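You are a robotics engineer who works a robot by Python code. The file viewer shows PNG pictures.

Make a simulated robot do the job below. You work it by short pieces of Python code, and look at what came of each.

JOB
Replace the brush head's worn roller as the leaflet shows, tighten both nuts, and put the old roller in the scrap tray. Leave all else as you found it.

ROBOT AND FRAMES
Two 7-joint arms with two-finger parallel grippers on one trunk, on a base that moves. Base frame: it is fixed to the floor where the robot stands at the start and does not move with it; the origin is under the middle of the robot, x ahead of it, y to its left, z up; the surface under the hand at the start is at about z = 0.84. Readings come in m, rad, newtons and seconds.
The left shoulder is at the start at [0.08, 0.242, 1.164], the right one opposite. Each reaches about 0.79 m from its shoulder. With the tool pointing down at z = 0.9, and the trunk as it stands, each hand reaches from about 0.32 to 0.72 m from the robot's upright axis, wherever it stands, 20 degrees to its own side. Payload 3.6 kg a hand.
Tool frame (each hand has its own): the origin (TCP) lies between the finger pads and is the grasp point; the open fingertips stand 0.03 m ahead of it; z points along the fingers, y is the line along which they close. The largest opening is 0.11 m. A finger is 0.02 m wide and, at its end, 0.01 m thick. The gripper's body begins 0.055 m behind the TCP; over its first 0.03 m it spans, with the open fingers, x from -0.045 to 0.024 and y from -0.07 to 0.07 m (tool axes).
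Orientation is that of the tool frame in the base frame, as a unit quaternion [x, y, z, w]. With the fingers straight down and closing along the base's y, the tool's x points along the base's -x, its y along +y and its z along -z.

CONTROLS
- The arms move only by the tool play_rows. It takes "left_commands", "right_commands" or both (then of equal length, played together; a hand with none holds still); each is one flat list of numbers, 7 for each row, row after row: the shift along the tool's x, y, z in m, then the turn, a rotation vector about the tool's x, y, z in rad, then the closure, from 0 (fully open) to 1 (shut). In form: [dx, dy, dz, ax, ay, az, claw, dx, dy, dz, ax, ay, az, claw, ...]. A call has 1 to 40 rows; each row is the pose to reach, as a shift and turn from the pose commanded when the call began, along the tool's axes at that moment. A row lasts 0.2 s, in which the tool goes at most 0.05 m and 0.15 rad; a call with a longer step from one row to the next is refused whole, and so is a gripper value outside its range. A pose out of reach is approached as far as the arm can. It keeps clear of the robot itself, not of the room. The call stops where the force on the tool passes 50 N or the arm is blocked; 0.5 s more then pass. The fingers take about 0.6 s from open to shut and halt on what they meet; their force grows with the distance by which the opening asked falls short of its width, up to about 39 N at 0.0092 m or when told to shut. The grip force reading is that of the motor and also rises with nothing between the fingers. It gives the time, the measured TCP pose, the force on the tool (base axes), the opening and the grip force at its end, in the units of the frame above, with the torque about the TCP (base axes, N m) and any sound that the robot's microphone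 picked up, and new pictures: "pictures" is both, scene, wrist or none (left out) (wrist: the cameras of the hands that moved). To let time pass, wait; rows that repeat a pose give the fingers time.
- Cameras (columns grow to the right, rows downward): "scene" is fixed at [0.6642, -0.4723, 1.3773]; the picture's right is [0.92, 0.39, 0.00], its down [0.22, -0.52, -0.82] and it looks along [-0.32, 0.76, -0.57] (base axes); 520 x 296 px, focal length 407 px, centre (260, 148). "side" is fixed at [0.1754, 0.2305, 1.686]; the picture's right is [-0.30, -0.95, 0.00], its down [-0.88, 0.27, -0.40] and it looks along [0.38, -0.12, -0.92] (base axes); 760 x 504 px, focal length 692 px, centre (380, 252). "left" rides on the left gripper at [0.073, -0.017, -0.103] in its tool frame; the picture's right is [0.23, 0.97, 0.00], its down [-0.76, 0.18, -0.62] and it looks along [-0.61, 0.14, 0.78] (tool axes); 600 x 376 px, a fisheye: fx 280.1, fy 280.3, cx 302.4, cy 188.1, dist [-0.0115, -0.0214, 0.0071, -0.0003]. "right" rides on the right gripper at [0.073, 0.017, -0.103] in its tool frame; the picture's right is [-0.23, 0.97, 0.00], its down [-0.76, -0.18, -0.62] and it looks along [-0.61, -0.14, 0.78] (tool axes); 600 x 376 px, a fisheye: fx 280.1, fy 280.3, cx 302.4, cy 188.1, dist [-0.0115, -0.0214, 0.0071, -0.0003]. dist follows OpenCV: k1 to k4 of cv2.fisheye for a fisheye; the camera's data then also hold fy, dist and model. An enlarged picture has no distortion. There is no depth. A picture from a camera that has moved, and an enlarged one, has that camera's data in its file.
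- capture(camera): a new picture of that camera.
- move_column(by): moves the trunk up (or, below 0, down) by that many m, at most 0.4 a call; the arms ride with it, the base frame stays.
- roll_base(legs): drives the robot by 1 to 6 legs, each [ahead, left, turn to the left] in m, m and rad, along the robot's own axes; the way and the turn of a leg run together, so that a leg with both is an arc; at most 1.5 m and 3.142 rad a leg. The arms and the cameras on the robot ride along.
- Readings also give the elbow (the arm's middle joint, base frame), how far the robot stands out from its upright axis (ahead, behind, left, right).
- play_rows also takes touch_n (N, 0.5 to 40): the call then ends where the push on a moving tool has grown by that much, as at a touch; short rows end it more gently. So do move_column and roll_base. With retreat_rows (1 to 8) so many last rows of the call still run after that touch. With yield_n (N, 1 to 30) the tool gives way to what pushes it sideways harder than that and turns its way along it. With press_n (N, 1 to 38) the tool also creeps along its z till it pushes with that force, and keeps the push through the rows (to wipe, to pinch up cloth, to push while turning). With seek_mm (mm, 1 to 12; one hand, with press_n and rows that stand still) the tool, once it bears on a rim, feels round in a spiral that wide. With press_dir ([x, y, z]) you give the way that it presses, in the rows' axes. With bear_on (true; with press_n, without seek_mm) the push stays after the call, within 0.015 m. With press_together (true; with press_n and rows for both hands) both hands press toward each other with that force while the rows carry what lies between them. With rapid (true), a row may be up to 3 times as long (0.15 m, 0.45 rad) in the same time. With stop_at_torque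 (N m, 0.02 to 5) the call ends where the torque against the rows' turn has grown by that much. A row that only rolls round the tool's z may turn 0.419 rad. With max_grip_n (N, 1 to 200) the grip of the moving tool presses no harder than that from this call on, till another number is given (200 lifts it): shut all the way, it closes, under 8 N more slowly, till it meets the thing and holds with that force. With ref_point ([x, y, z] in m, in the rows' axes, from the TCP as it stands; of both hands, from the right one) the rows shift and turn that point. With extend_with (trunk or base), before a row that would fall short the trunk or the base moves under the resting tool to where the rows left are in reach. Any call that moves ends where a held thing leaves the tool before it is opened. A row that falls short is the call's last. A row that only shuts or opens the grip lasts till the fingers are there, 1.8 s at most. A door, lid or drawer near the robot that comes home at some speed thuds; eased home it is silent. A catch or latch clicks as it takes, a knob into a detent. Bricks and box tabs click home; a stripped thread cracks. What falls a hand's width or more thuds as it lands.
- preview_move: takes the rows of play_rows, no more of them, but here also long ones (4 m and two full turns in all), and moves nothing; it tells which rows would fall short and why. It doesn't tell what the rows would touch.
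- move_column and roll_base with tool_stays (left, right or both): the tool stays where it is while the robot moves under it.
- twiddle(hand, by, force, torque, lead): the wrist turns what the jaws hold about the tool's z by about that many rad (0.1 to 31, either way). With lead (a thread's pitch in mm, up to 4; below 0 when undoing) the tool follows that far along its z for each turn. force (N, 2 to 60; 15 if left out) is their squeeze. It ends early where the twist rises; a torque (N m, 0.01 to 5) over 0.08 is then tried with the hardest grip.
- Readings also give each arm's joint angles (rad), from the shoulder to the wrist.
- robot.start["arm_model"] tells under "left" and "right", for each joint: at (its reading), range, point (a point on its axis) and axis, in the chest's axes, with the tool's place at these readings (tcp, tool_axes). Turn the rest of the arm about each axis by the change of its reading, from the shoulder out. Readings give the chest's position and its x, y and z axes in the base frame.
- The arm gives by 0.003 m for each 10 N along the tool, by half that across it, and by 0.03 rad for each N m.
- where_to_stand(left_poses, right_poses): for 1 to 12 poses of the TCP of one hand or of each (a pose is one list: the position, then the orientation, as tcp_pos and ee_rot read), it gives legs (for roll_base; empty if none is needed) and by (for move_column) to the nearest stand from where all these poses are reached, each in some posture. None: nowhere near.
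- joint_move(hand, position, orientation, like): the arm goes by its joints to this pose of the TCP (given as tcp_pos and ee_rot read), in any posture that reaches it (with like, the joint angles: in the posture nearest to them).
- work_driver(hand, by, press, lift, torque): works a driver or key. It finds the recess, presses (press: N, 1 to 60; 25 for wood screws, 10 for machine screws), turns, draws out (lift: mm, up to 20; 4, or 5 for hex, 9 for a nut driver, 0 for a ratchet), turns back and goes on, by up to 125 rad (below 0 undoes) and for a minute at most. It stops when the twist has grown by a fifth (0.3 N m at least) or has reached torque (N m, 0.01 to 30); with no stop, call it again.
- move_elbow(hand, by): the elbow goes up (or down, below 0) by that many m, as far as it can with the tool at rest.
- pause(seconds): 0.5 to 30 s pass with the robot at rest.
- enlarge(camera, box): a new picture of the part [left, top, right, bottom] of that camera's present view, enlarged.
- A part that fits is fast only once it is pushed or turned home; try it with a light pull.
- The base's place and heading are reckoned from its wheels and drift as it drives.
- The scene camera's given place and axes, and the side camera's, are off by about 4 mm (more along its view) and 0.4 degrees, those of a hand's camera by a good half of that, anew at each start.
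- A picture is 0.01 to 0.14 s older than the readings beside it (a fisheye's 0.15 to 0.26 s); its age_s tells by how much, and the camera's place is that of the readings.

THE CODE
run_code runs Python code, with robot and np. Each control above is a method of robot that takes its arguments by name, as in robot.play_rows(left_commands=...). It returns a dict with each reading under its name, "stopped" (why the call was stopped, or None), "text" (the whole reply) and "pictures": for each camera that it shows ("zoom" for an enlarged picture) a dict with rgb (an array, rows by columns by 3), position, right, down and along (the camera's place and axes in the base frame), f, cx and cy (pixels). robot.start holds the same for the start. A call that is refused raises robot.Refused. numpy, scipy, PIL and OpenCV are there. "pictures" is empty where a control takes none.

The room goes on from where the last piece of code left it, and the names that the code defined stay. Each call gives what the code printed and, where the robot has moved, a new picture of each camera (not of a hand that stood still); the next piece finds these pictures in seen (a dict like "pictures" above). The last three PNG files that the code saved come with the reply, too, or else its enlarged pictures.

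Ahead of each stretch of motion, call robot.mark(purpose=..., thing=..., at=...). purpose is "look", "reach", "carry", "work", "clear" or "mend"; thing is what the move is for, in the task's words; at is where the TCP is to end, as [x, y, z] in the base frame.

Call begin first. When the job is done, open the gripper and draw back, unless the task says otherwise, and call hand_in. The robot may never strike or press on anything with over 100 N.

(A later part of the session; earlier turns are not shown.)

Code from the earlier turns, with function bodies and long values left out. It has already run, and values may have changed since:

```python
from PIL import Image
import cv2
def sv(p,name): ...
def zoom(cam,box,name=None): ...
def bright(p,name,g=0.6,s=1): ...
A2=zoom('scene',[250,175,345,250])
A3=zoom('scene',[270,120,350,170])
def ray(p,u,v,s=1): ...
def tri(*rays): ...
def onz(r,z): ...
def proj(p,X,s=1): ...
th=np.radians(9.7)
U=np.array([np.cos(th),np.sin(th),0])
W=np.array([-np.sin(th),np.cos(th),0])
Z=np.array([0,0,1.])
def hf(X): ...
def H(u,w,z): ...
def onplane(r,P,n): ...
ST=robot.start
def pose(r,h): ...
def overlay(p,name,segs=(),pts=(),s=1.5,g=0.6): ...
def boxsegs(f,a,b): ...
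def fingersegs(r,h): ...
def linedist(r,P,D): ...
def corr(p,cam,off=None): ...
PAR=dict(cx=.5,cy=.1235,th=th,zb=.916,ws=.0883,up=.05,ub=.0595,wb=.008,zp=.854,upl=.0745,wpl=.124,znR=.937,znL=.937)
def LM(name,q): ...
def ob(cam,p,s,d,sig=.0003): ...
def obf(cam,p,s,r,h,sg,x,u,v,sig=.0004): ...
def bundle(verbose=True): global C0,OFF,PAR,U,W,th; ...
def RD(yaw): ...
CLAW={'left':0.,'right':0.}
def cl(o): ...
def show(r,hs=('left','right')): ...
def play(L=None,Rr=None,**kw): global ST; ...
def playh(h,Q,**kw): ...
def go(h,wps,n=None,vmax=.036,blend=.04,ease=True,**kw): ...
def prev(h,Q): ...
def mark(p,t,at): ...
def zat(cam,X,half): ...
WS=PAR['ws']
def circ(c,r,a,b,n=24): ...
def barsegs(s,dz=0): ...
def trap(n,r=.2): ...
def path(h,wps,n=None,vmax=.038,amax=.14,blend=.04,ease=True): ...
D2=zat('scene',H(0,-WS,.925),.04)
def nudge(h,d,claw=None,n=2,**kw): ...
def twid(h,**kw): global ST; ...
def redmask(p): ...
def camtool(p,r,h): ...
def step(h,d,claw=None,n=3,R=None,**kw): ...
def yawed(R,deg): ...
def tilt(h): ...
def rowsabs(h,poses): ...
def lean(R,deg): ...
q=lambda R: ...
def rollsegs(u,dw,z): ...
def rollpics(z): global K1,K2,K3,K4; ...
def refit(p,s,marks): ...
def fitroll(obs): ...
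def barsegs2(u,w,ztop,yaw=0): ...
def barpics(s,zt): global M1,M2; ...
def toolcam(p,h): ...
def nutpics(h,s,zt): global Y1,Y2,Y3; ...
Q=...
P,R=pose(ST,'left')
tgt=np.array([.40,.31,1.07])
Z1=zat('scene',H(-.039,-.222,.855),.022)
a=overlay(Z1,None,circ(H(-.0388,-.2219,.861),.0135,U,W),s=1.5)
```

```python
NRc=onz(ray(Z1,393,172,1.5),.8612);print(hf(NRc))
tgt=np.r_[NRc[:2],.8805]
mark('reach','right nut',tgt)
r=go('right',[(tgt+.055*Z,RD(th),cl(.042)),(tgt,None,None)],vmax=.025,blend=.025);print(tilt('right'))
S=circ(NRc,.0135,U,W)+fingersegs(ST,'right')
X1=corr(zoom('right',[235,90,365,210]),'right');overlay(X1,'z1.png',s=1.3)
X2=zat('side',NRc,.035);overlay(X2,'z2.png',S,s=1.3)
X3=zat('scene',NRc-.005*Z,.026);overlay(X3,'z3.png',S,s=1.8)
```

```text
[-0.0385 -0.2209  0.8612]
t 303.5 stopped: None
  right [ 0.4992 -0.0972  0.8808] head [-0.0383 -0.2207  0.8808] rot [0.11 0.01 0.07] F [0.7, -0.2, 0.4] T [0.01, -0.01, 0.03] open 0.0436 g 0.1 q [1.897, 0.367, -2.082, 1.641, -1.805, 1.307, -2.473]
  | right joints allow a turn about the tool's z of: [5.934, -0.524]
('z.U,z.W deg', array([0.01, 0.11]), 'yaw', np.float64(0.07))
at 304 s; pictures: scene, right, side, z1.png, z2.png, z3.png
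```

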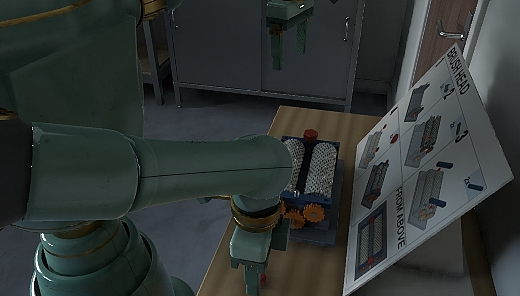

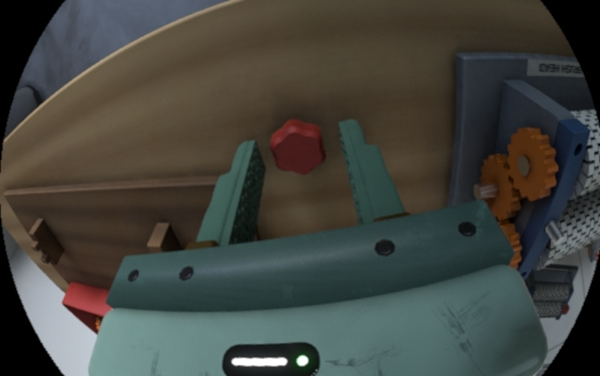

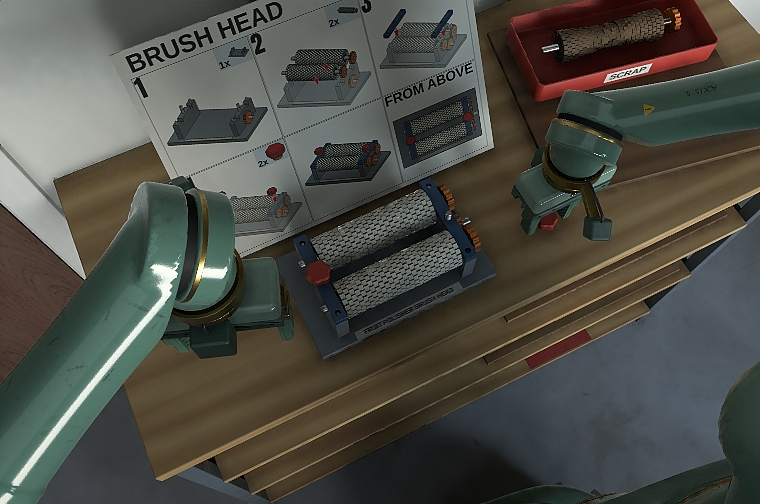

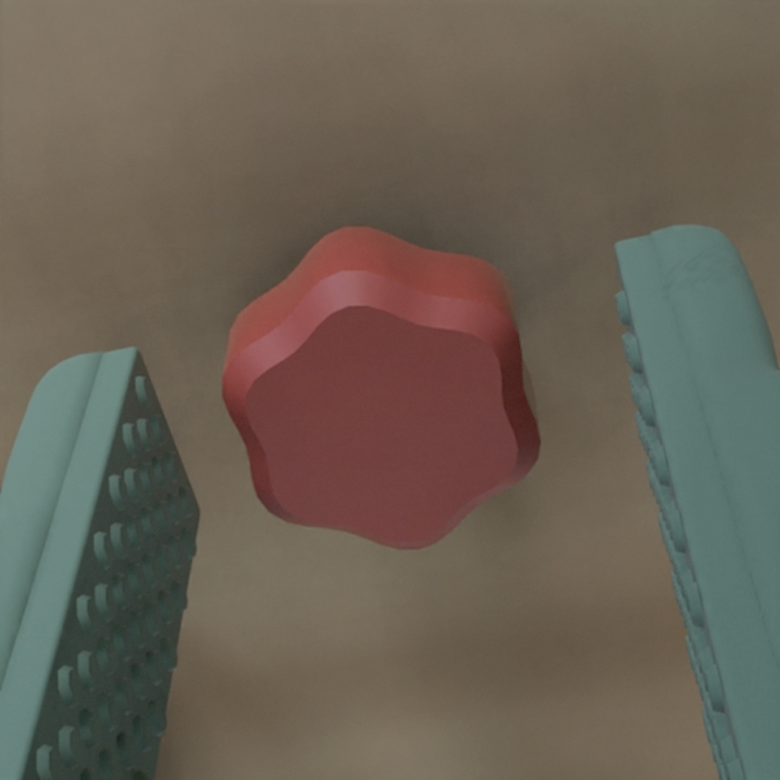

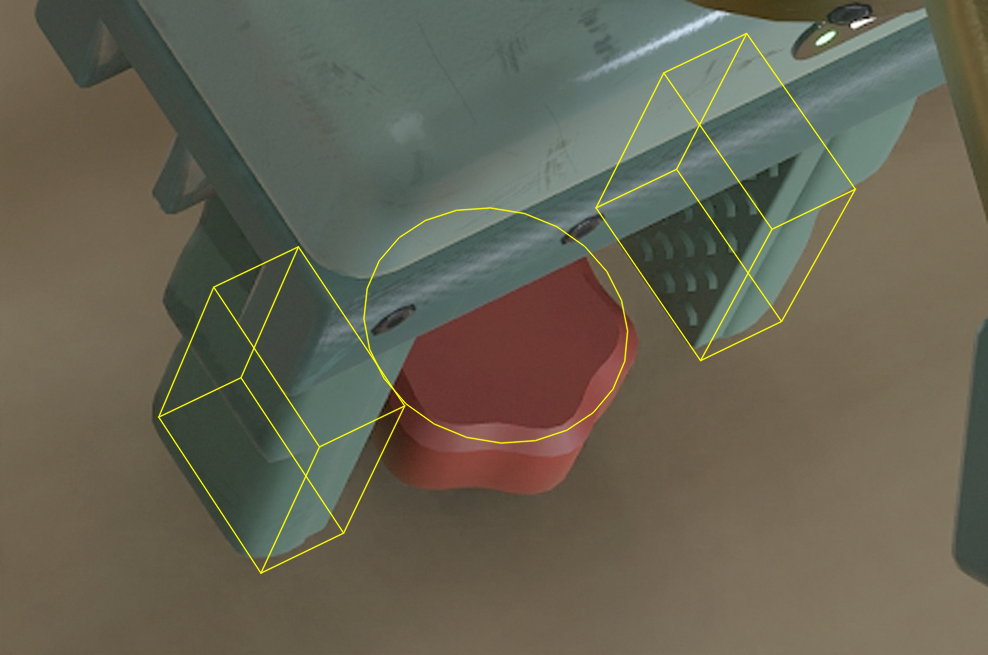

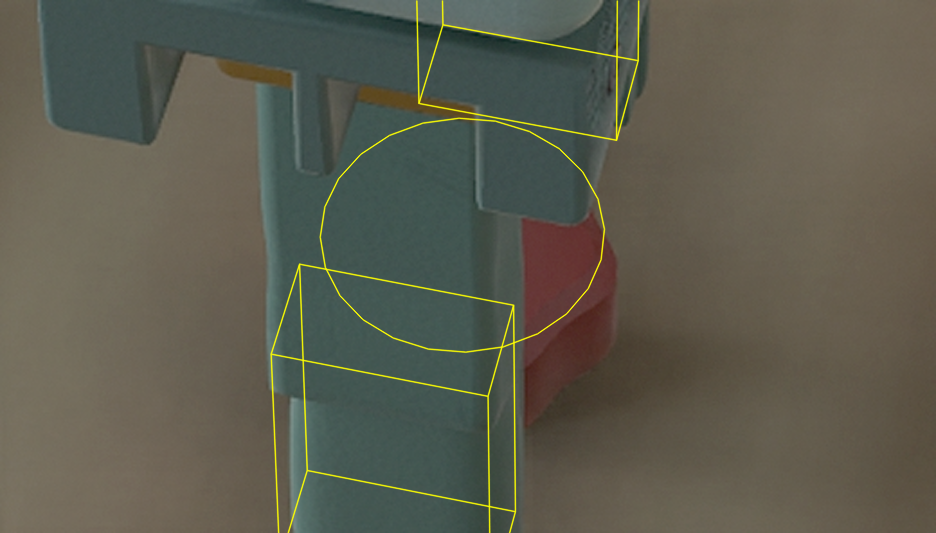

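```python
nt=onz(ray(toolcam(X1,'right'),382,428,1.3),.0197);print('nut in tool',nt)
dx=np.array([.0008,-.0008])
r=playh('right',np.array([[*dx,0,0,0,0,cl(.037)],[*dx,0,0,0,0,cl(.031)],[*dx,0,0,0,0,1.]]),max_grip_n=22)
P,R=pose(ST,'right')
d=H(0,-WS,0)-np.r_[NRc[:2],0]
mark('carry','right nut',H(0,-WS,.959))
go('right',[(P+.11*Z,None,None),(P+d+.115*Z,None,None),(P+d+.0895*Z,None,None)],vmax=.026,blend=.025);print(tilt('right'))
nutpics('right',-1,.9505)
```

```text
nut in tool [ 0.002  -0.0007  0.0197]
t 304.8 stopped: None
  right [ 0.4978 -0.0989  0.8799] head [-0.04   -0.2222  0.8799] rot [0.1  0.12 0.07] F [0.0, 0.0, 0.8] T [0.02, 0.0, -0.04] open 0.0294 g 18.8 q [1.897, 0.37, -2.084, 1.644, -1.805, 1.307, -2.473]
  | left_mean force: [-0.04, -0.05, 0.16]
  | right_mean force: [-0.09, 0.05, -0.03]
  | right joints allow a turn about the tool's z of: [5.934, -0.524]
t 307.8 stopped: None
  right [0.515  0.0403 0.9683] head [ 0.0004 -0.0878  0.9683] rot [0.21 0.25 0.07] F [-0.3, 0.0, -0.4] T [0.04, -0.01, -0.02] open 0.029 g 23.2 q [1.991, -0.019, -1.955, 1.269, -1.648, 1.534, -2.574]
  | right joints allow a turn about the tool's z of: [5.585, -0.349]
('z.U,z.W deg', array([-0.21,  0.25]), 'yaw', np.float64(0.07))
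side centre [506.8527 273.1283] scene collar [564.8738 397.8202]
at 308 s; pictures: scene, right, side, z1.png, z2.png, z3.png
```

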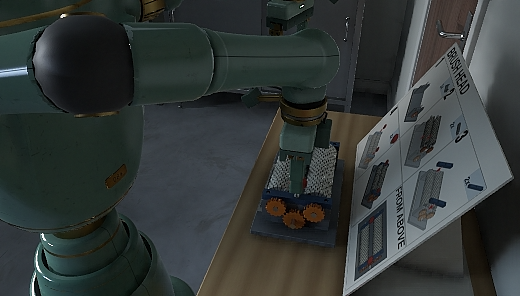

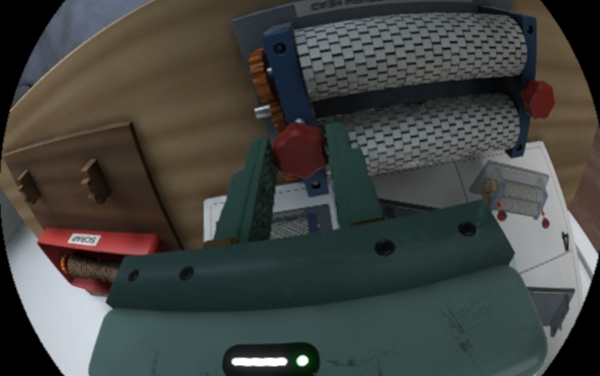

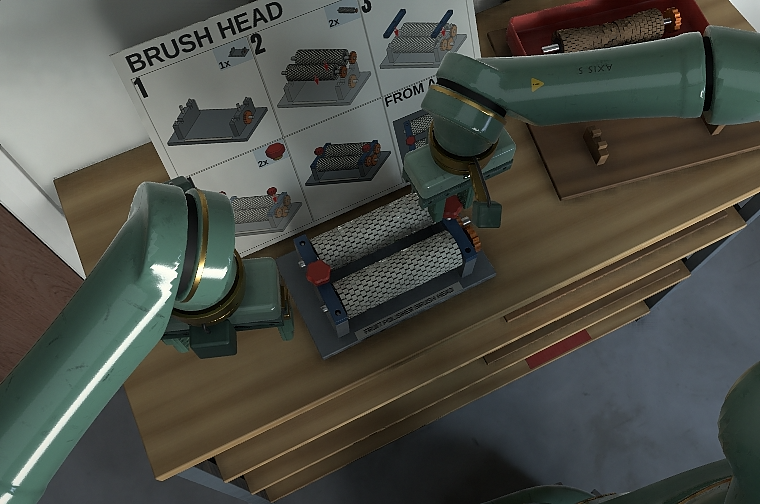

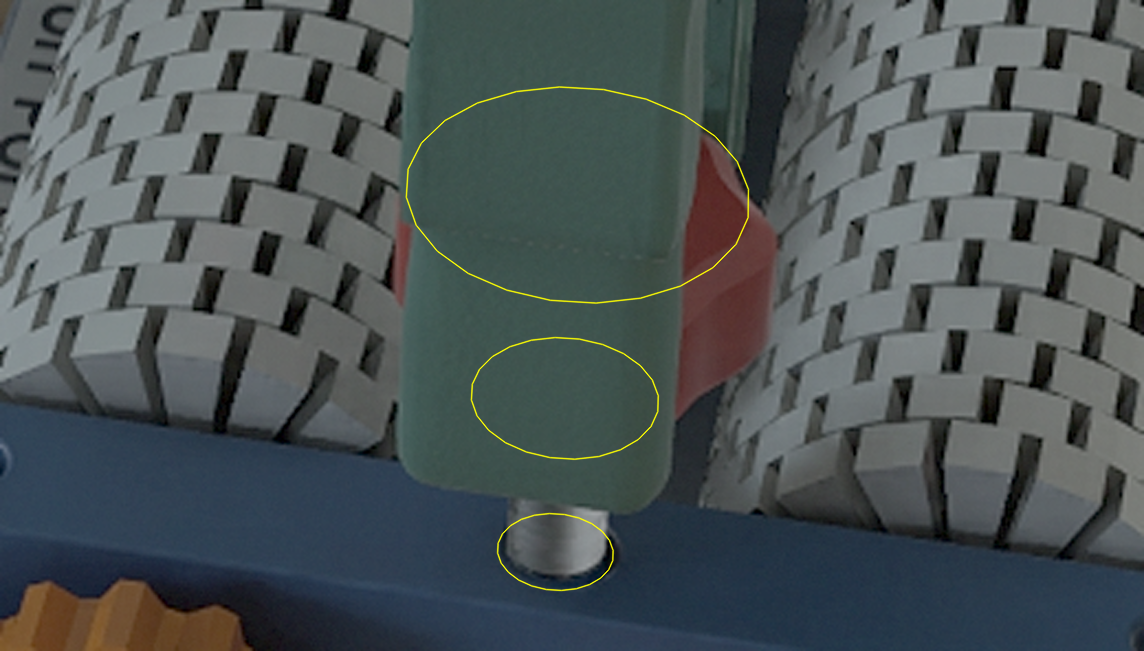

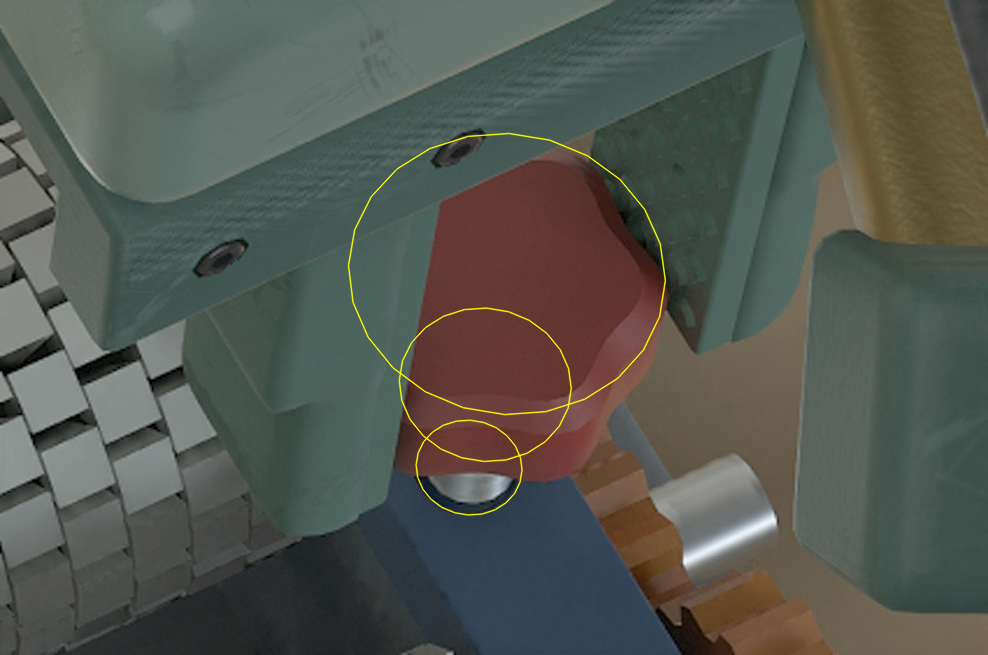

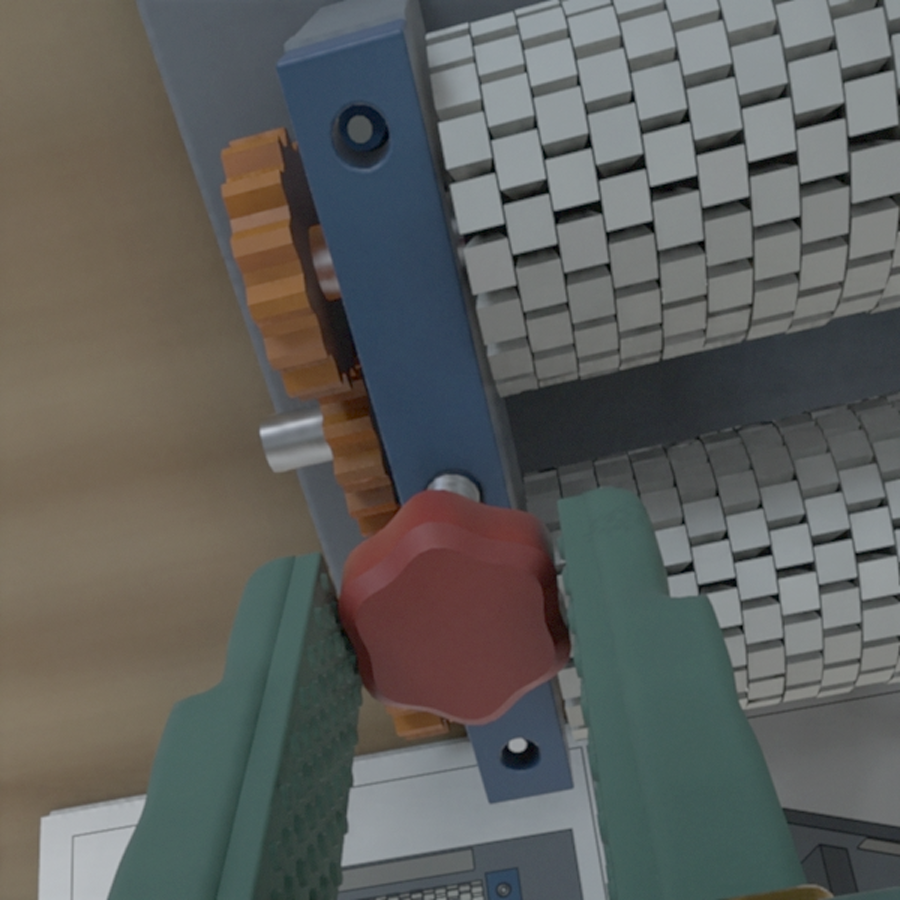

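```python
P,R=pose(ST,'right')
Q=np.array([np.r_[((-.0003*U-.0008*W)*min(1,b/.001)-Z*b)@R,0,0,0,1.] for b in np.r_[.001,.0025,.004,.006,.008,.0095,.011,.012,.013,.014]])
r=playh('right',Q,touch_n=3.5);print(tilt('right'))
nutpics('right',-1,.9387)
```

```text
t 309.8 stopped: stopped in row 8 (right hand): the force on the tool changed by as much as was asked; the commanded pose now lies on the row's line, as far along as the tool got
  right [0.5132 0.0395 0.9597] head [-0.0016 -0.0883  0.9597] rot [0.22 0.13 0.07] F [0.3, 2.9, -0.7] T [0.09, -0.02, 0.0] open 0.029 g 22.8 q [1.976, -0.012, -1.96, 1.281, -1.656, 1.515, -2.56]
  | right joints allow a turn about the tool's z of: [5.585, -0.349]
  | stopped in row 8 (right hand): the force on the tool changed by as much as was asked; the commanded pose now lies on the row's line, as far along as the tool got
('z.U,z.W deg', array([-0.1 ,  0.24]), 'yaw', np.float64(0.07))
side centre [508.7773 272.4714] scene collar [568.3859 396.4299]
at 310 s; pictures: scene, right, side, z1.png, z2.png, z3.png
```

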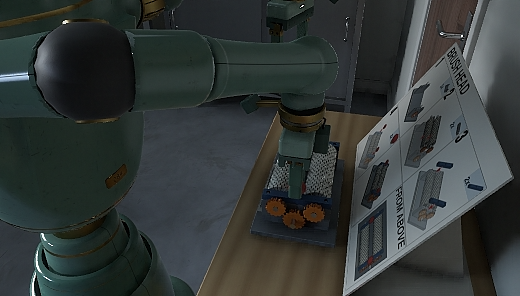

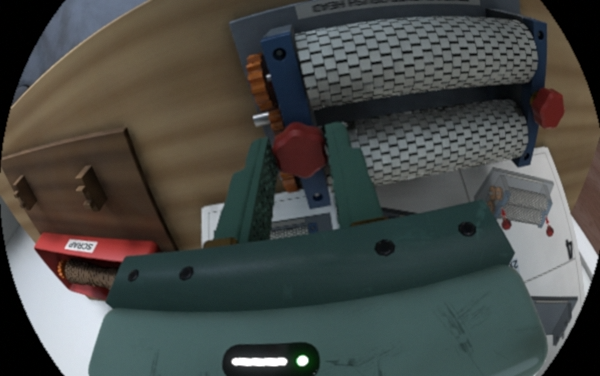

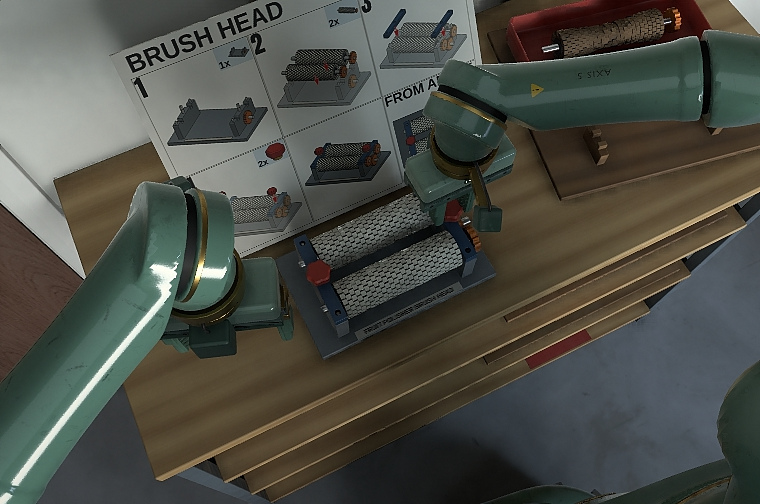

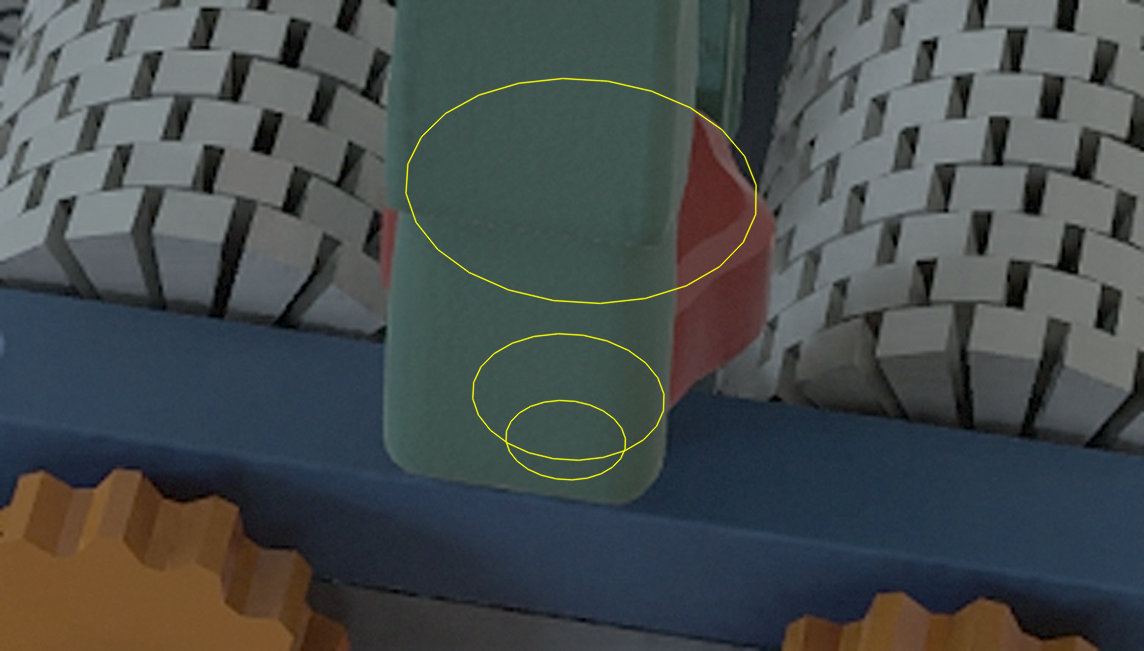

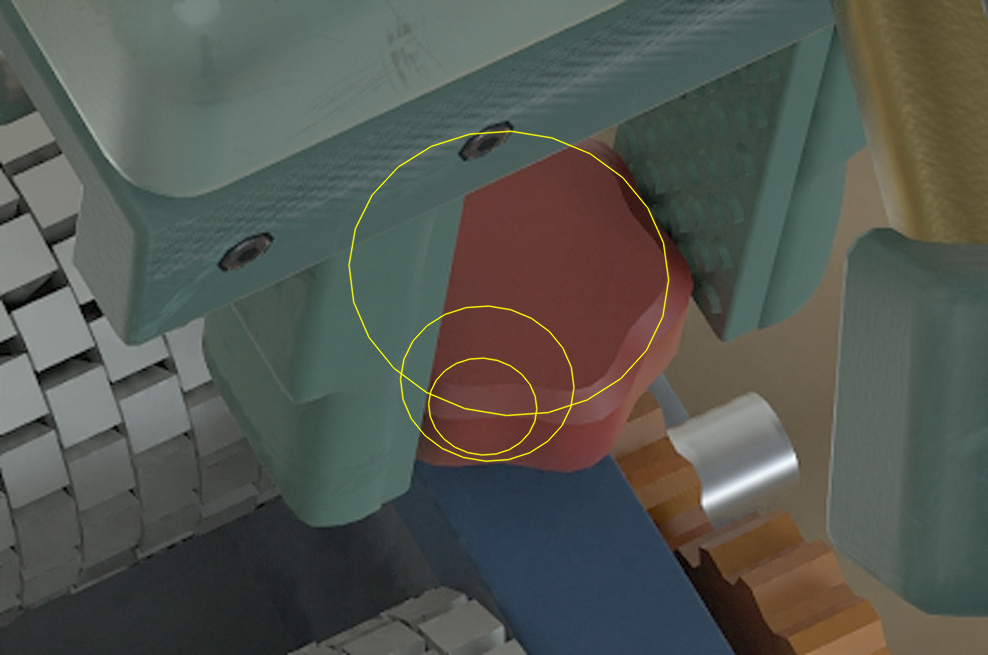

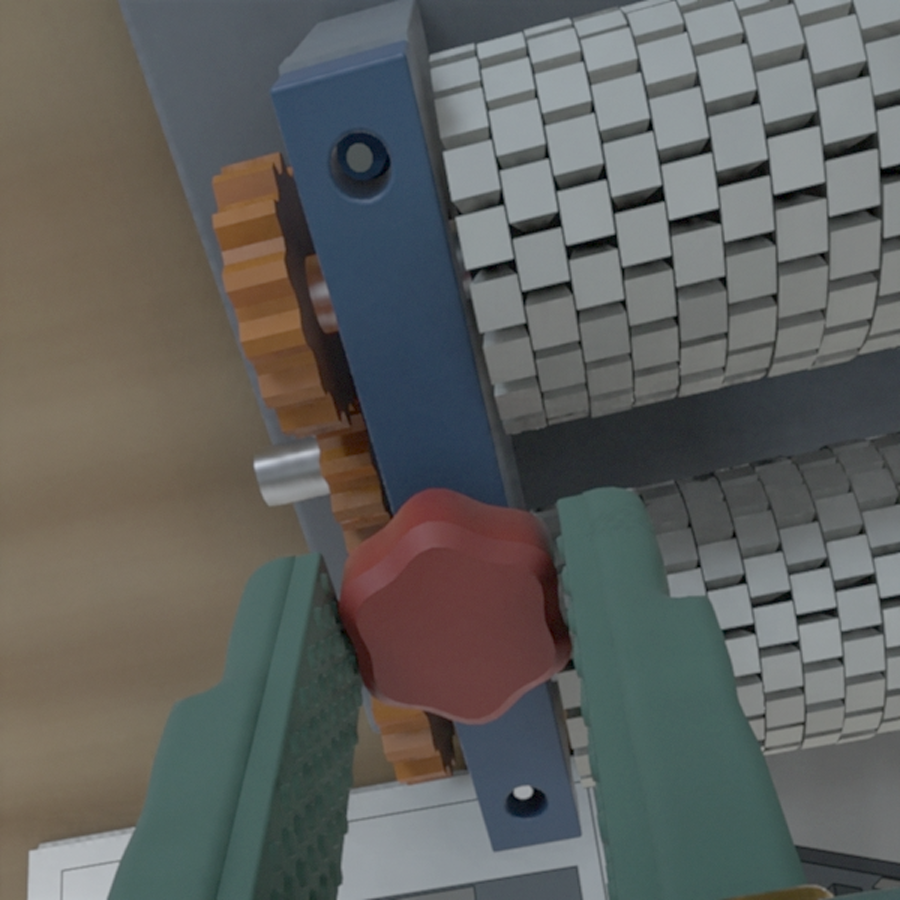

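```python
P,R=pose(ST,'right')
Q=np.array([np.r_[((.0002*U+.0007*W)-Z*b)@R,0,0,0,1.] for b in np.r_[.0003,.001,.0017,.0024,.003]])
r=playh('right',Q,touch_n=4.5);print(tilt('right'))
nutpics('right',-1,.9387)
```

```text
t 311.2 stopped: None
  right [0.5143 0.039  0.9598] head [-0.0006 -0.089   0.9598] rot [0.21 0.25 0.07] F [-0.8, -0.1, 3.5] T [0.0, 0.02, 0.0] open 0.029 g 23.1 q [1.972, -0.017, -1.962, 1.272, -1.655, 1.517, -2.564]
  | right joints allow a turn about the tool's z of: [5.585, -0.349]
('z.U,z.W deg', array([-0.21,  0.25]), 'yaw', np.float64(0.07))
side centre [508.7773 272.4714] scene collar [568.3859 396.4299]
at 311 s; pictures: scene, side, z1.png, z2.png, z3.png
```

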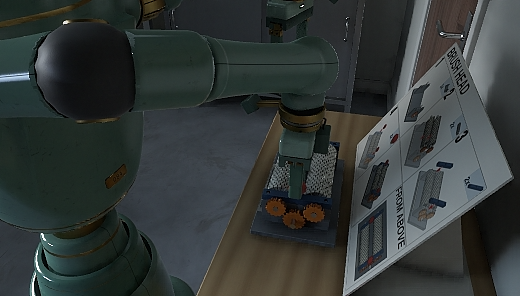

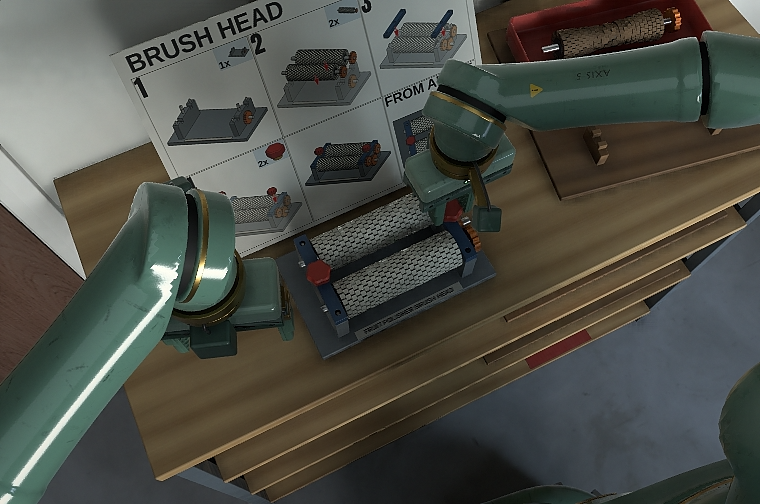

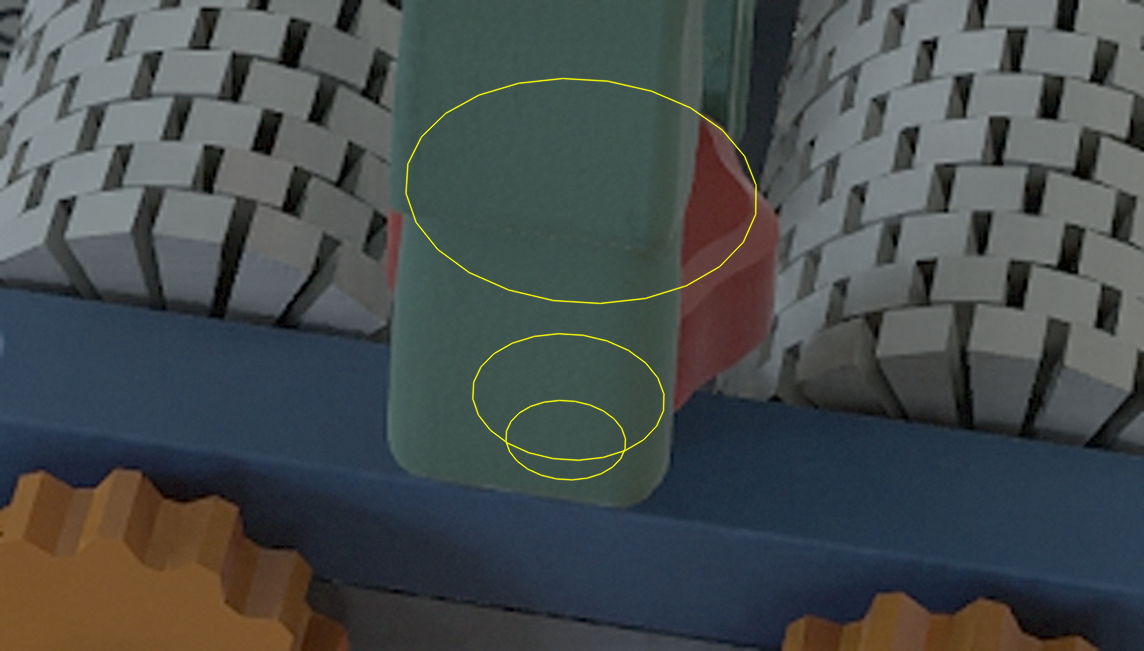

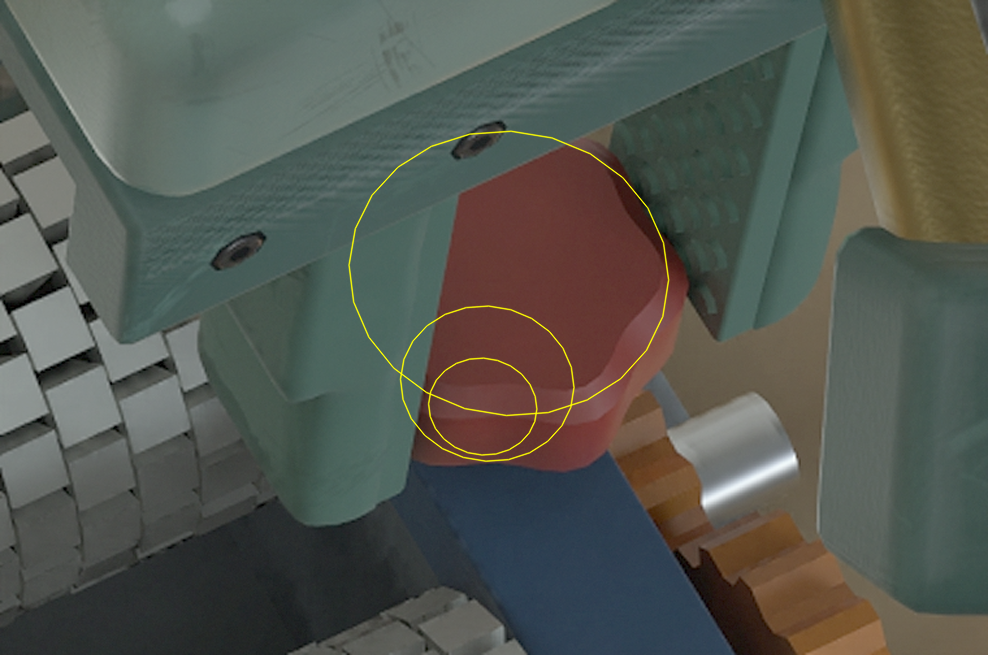

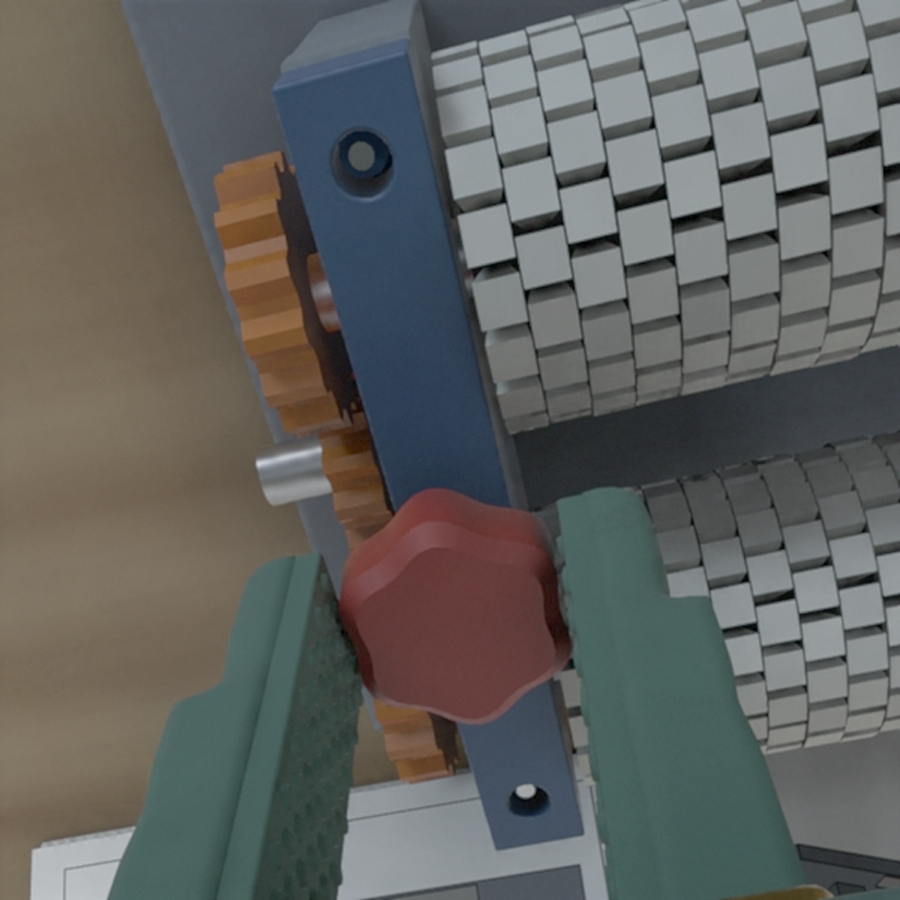

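```python
mark('work','right nut',H(0,-WS,.954))
r=twid('right',by=31,force=20,torque=0.5,lead=1.25);print(tilt('right'))
nutpics('right',-1,.9341)
```

```text
t 373.6 stopped: the twist at the wrist rose to the torque asked for
  right [0.5147 0.0405 0.9544] head [ 0.0001 -0.0876  0.9544] rot [  -0.51   -0.45 -114.06] F [-0.2, 0.9, 0.2] T [0.02, 0.0, 0.0] open 0.0452 g 0.1 q [1.963, -0.023, -1.962, 1.267, -1.67, 1.525, -0.574]
  | left_mean force: [0.09, 0.03, -0.2]
  | right_mean force: [-0.25, 0.32, -0.46]
  | fingers rolled: 26.04
  | strokes: 11
  | stopped: the twist at the wrist rose to the torque asked for
('z.U,z.W deg', array([-0.24, -0.52]), 'yaw', np.float64(-114.06))
side centre [504.1986 274.6267] scene collar [565.6525 397.5449]
at 374 s; pictures: scene, right, side, z1.png, z2.png, z3.png
```

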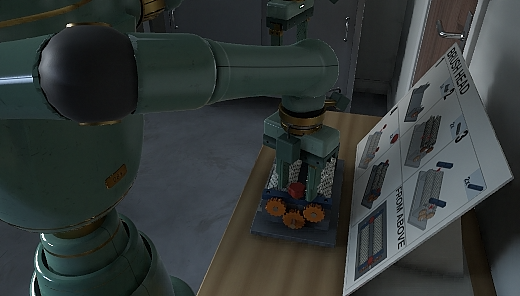

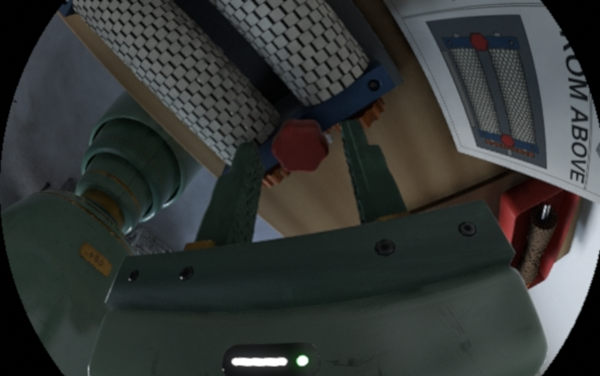

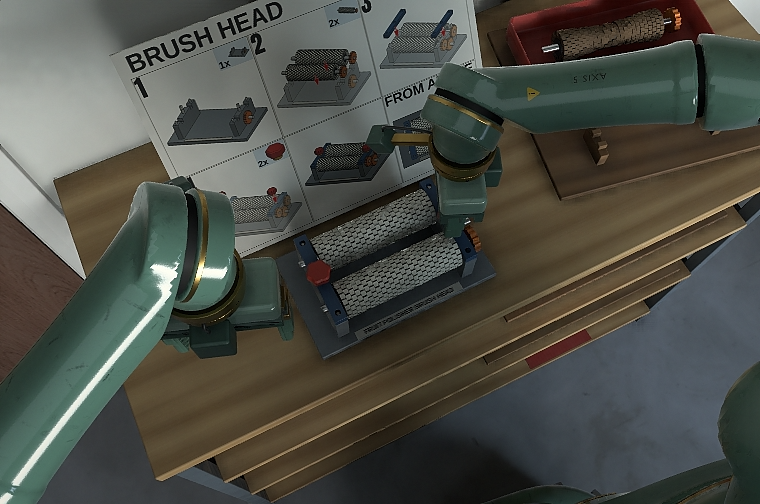

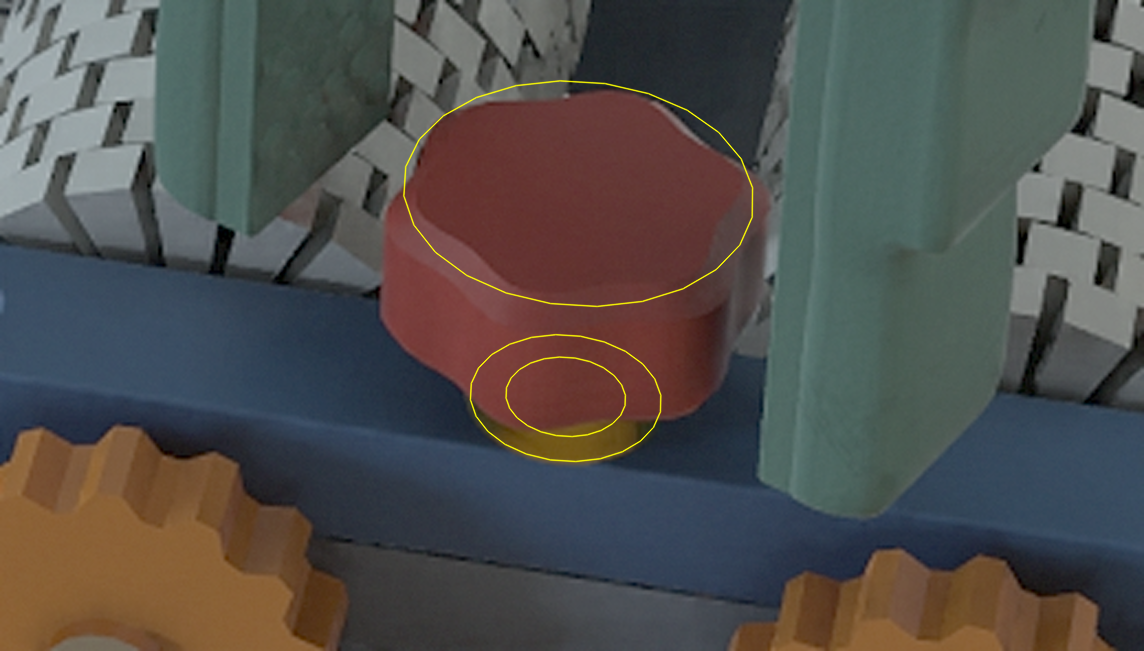

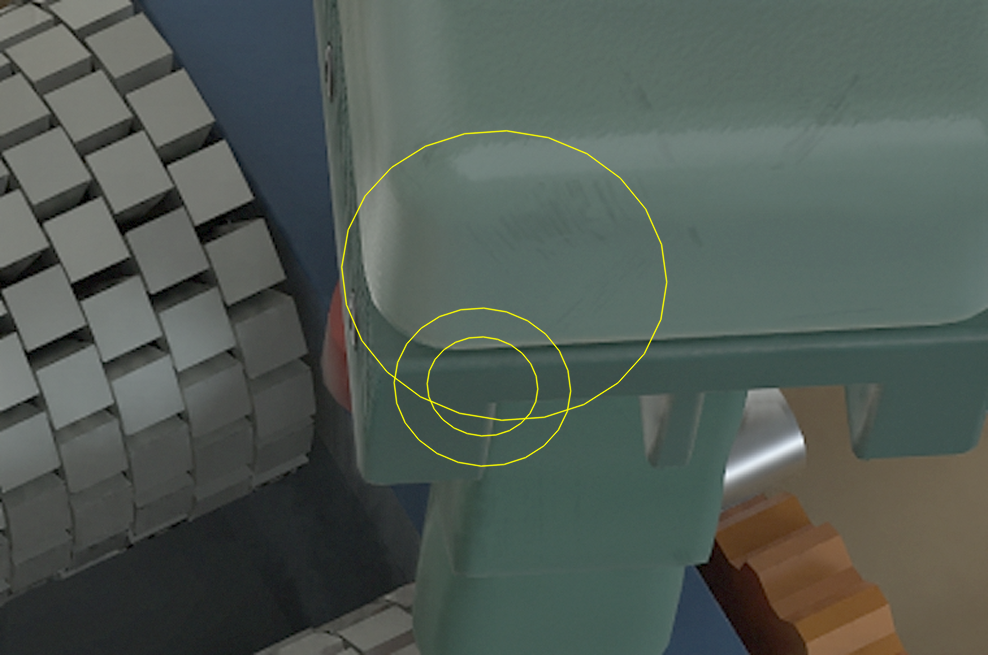

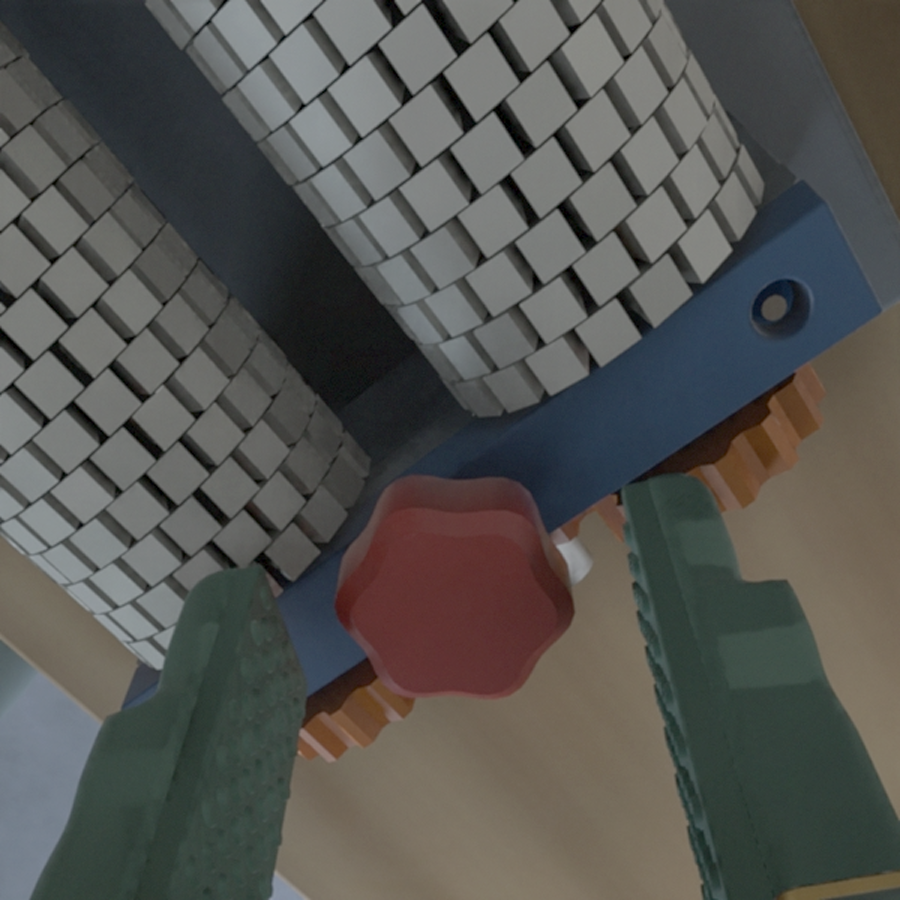

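```python
now=[zat('scene',H(0,-WS,.925),.04) for _ in range(1)][0]
print(now['cx'],D2['cx'],now['cy'],D2['cy'],now['f'],D2['f'])
nowL=zoom('scene',[270,120,350,170])
def crop(p,b,s=5): 
    a=(255*(p['rgb'][b[1]:b[3],b[0]:b[2]]/255.)**.55).astype(np.uint8);return cv2.resize(a,None,fx=s,fy=s,interpolation=cv2.INTER_CUBIC)
top=np.hstack([crop(D2,(195,80,330,215),4),crop(now,(195,80,330,215),4)])
bot=np.hstack([crop(A3,(195,35,330,170),4),crop(nowL,(195,35,330,170),4)])
Image.fromarray(np.vstack([top,bot])).save('z1.png')
def edge(p,x0,x1,y0,y1):
    a=p['rgb'][y0:y1,x0:x1].astype(float);v=(a[...,0]-a[...,2]).mean(1);hi=v[:2].mean();lo=v[-3:].mean()
    return y0+np.sum(np.clip((v-lo)/(hi-lo),0,1))
print('right collar edge px (3 px/mm)',[round(edge(p,252,266,196,208),2) for p in (D2,now)])
print('left collar edge px (2.4 px/mm)',[round(edge(p,255,269,130,143),2) for p in (A3,nowL)])
```

```text
21.9 21.9 -128.7 -128.7 2616.6 2616.6
right collar edge px (3 px/mm) [np.float64(201.53), np.float64(201.69)]
left collar edge px (2.4 px/mm) [np.float64(136.05), np.float64(135.0)]
at 374 s; pictures: z1.png
```

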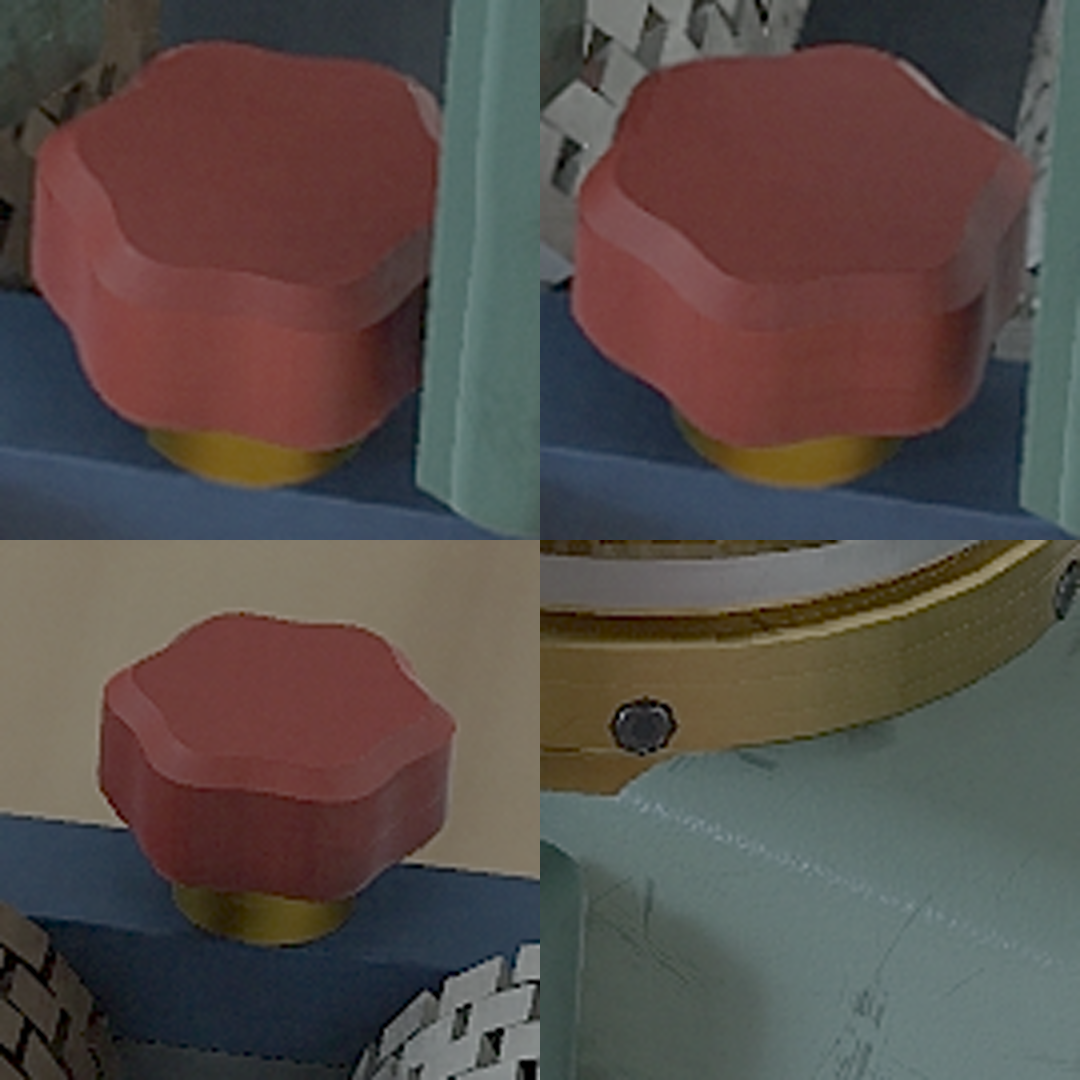

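```python
CLAW['right']=cl(.0452)
P,R=pose(ST,'right')
tgt=np.array([.42,-.09,1.07])
mark('clear','right nut',tgt)
go('right',[(P+.06*Z,None,None),(tgt,None,cl(.09))],vmax=.03,blend=.03)
nowL=zoom('scene',[270,120,350,170]);nowR=zoom('scene',[250,175,345,250])
g=lambda p:(255*(p['rgb']/255.)**.6).astype(np.uint8)
Image.fromarray(np.vstack([np.hstack([g(A3),g(nowL)]),np.hstack([g(A2),g(nowR)])])).resize((1352,770),Image.BICUBIC).save('z1.png')
print('left collar edge px (2.4 px/mm)',[round(edge(p,255,269,130,143),2) for p in (A3,nowL)])
overlay(corr(zoom('side',[275,175,500,365]),'side'),'z2.png',s=1.5)
overlay(corr(zoom('side',[490,0,750,170]),'side'),'z3.png',s=1.3)
```

```text
t 376.4 stopped: None
  right [ 0.4202 -0.0906  1.071 ] head [-0.1151 -0.2009  1.071 ] rot [  -0.53   -0.18 -113.9 ] F [-0.4, 0.5, -1.1] T [-0.01, 0.05, 0.02] open 0.0901 g 0.0 q [2.29, 0.483, -1.88, 1.953, -1.62, 1.648, -0.469]
  | right joints allow a turn about the tool's z of: [3.491, -2.443]
left collar edge px (2.4 px/mm) [np.float64(136.05), np.float64(136.4)]
at 376 s; pictures: scene, right, side, z1.png, z2.png, z3.png
```

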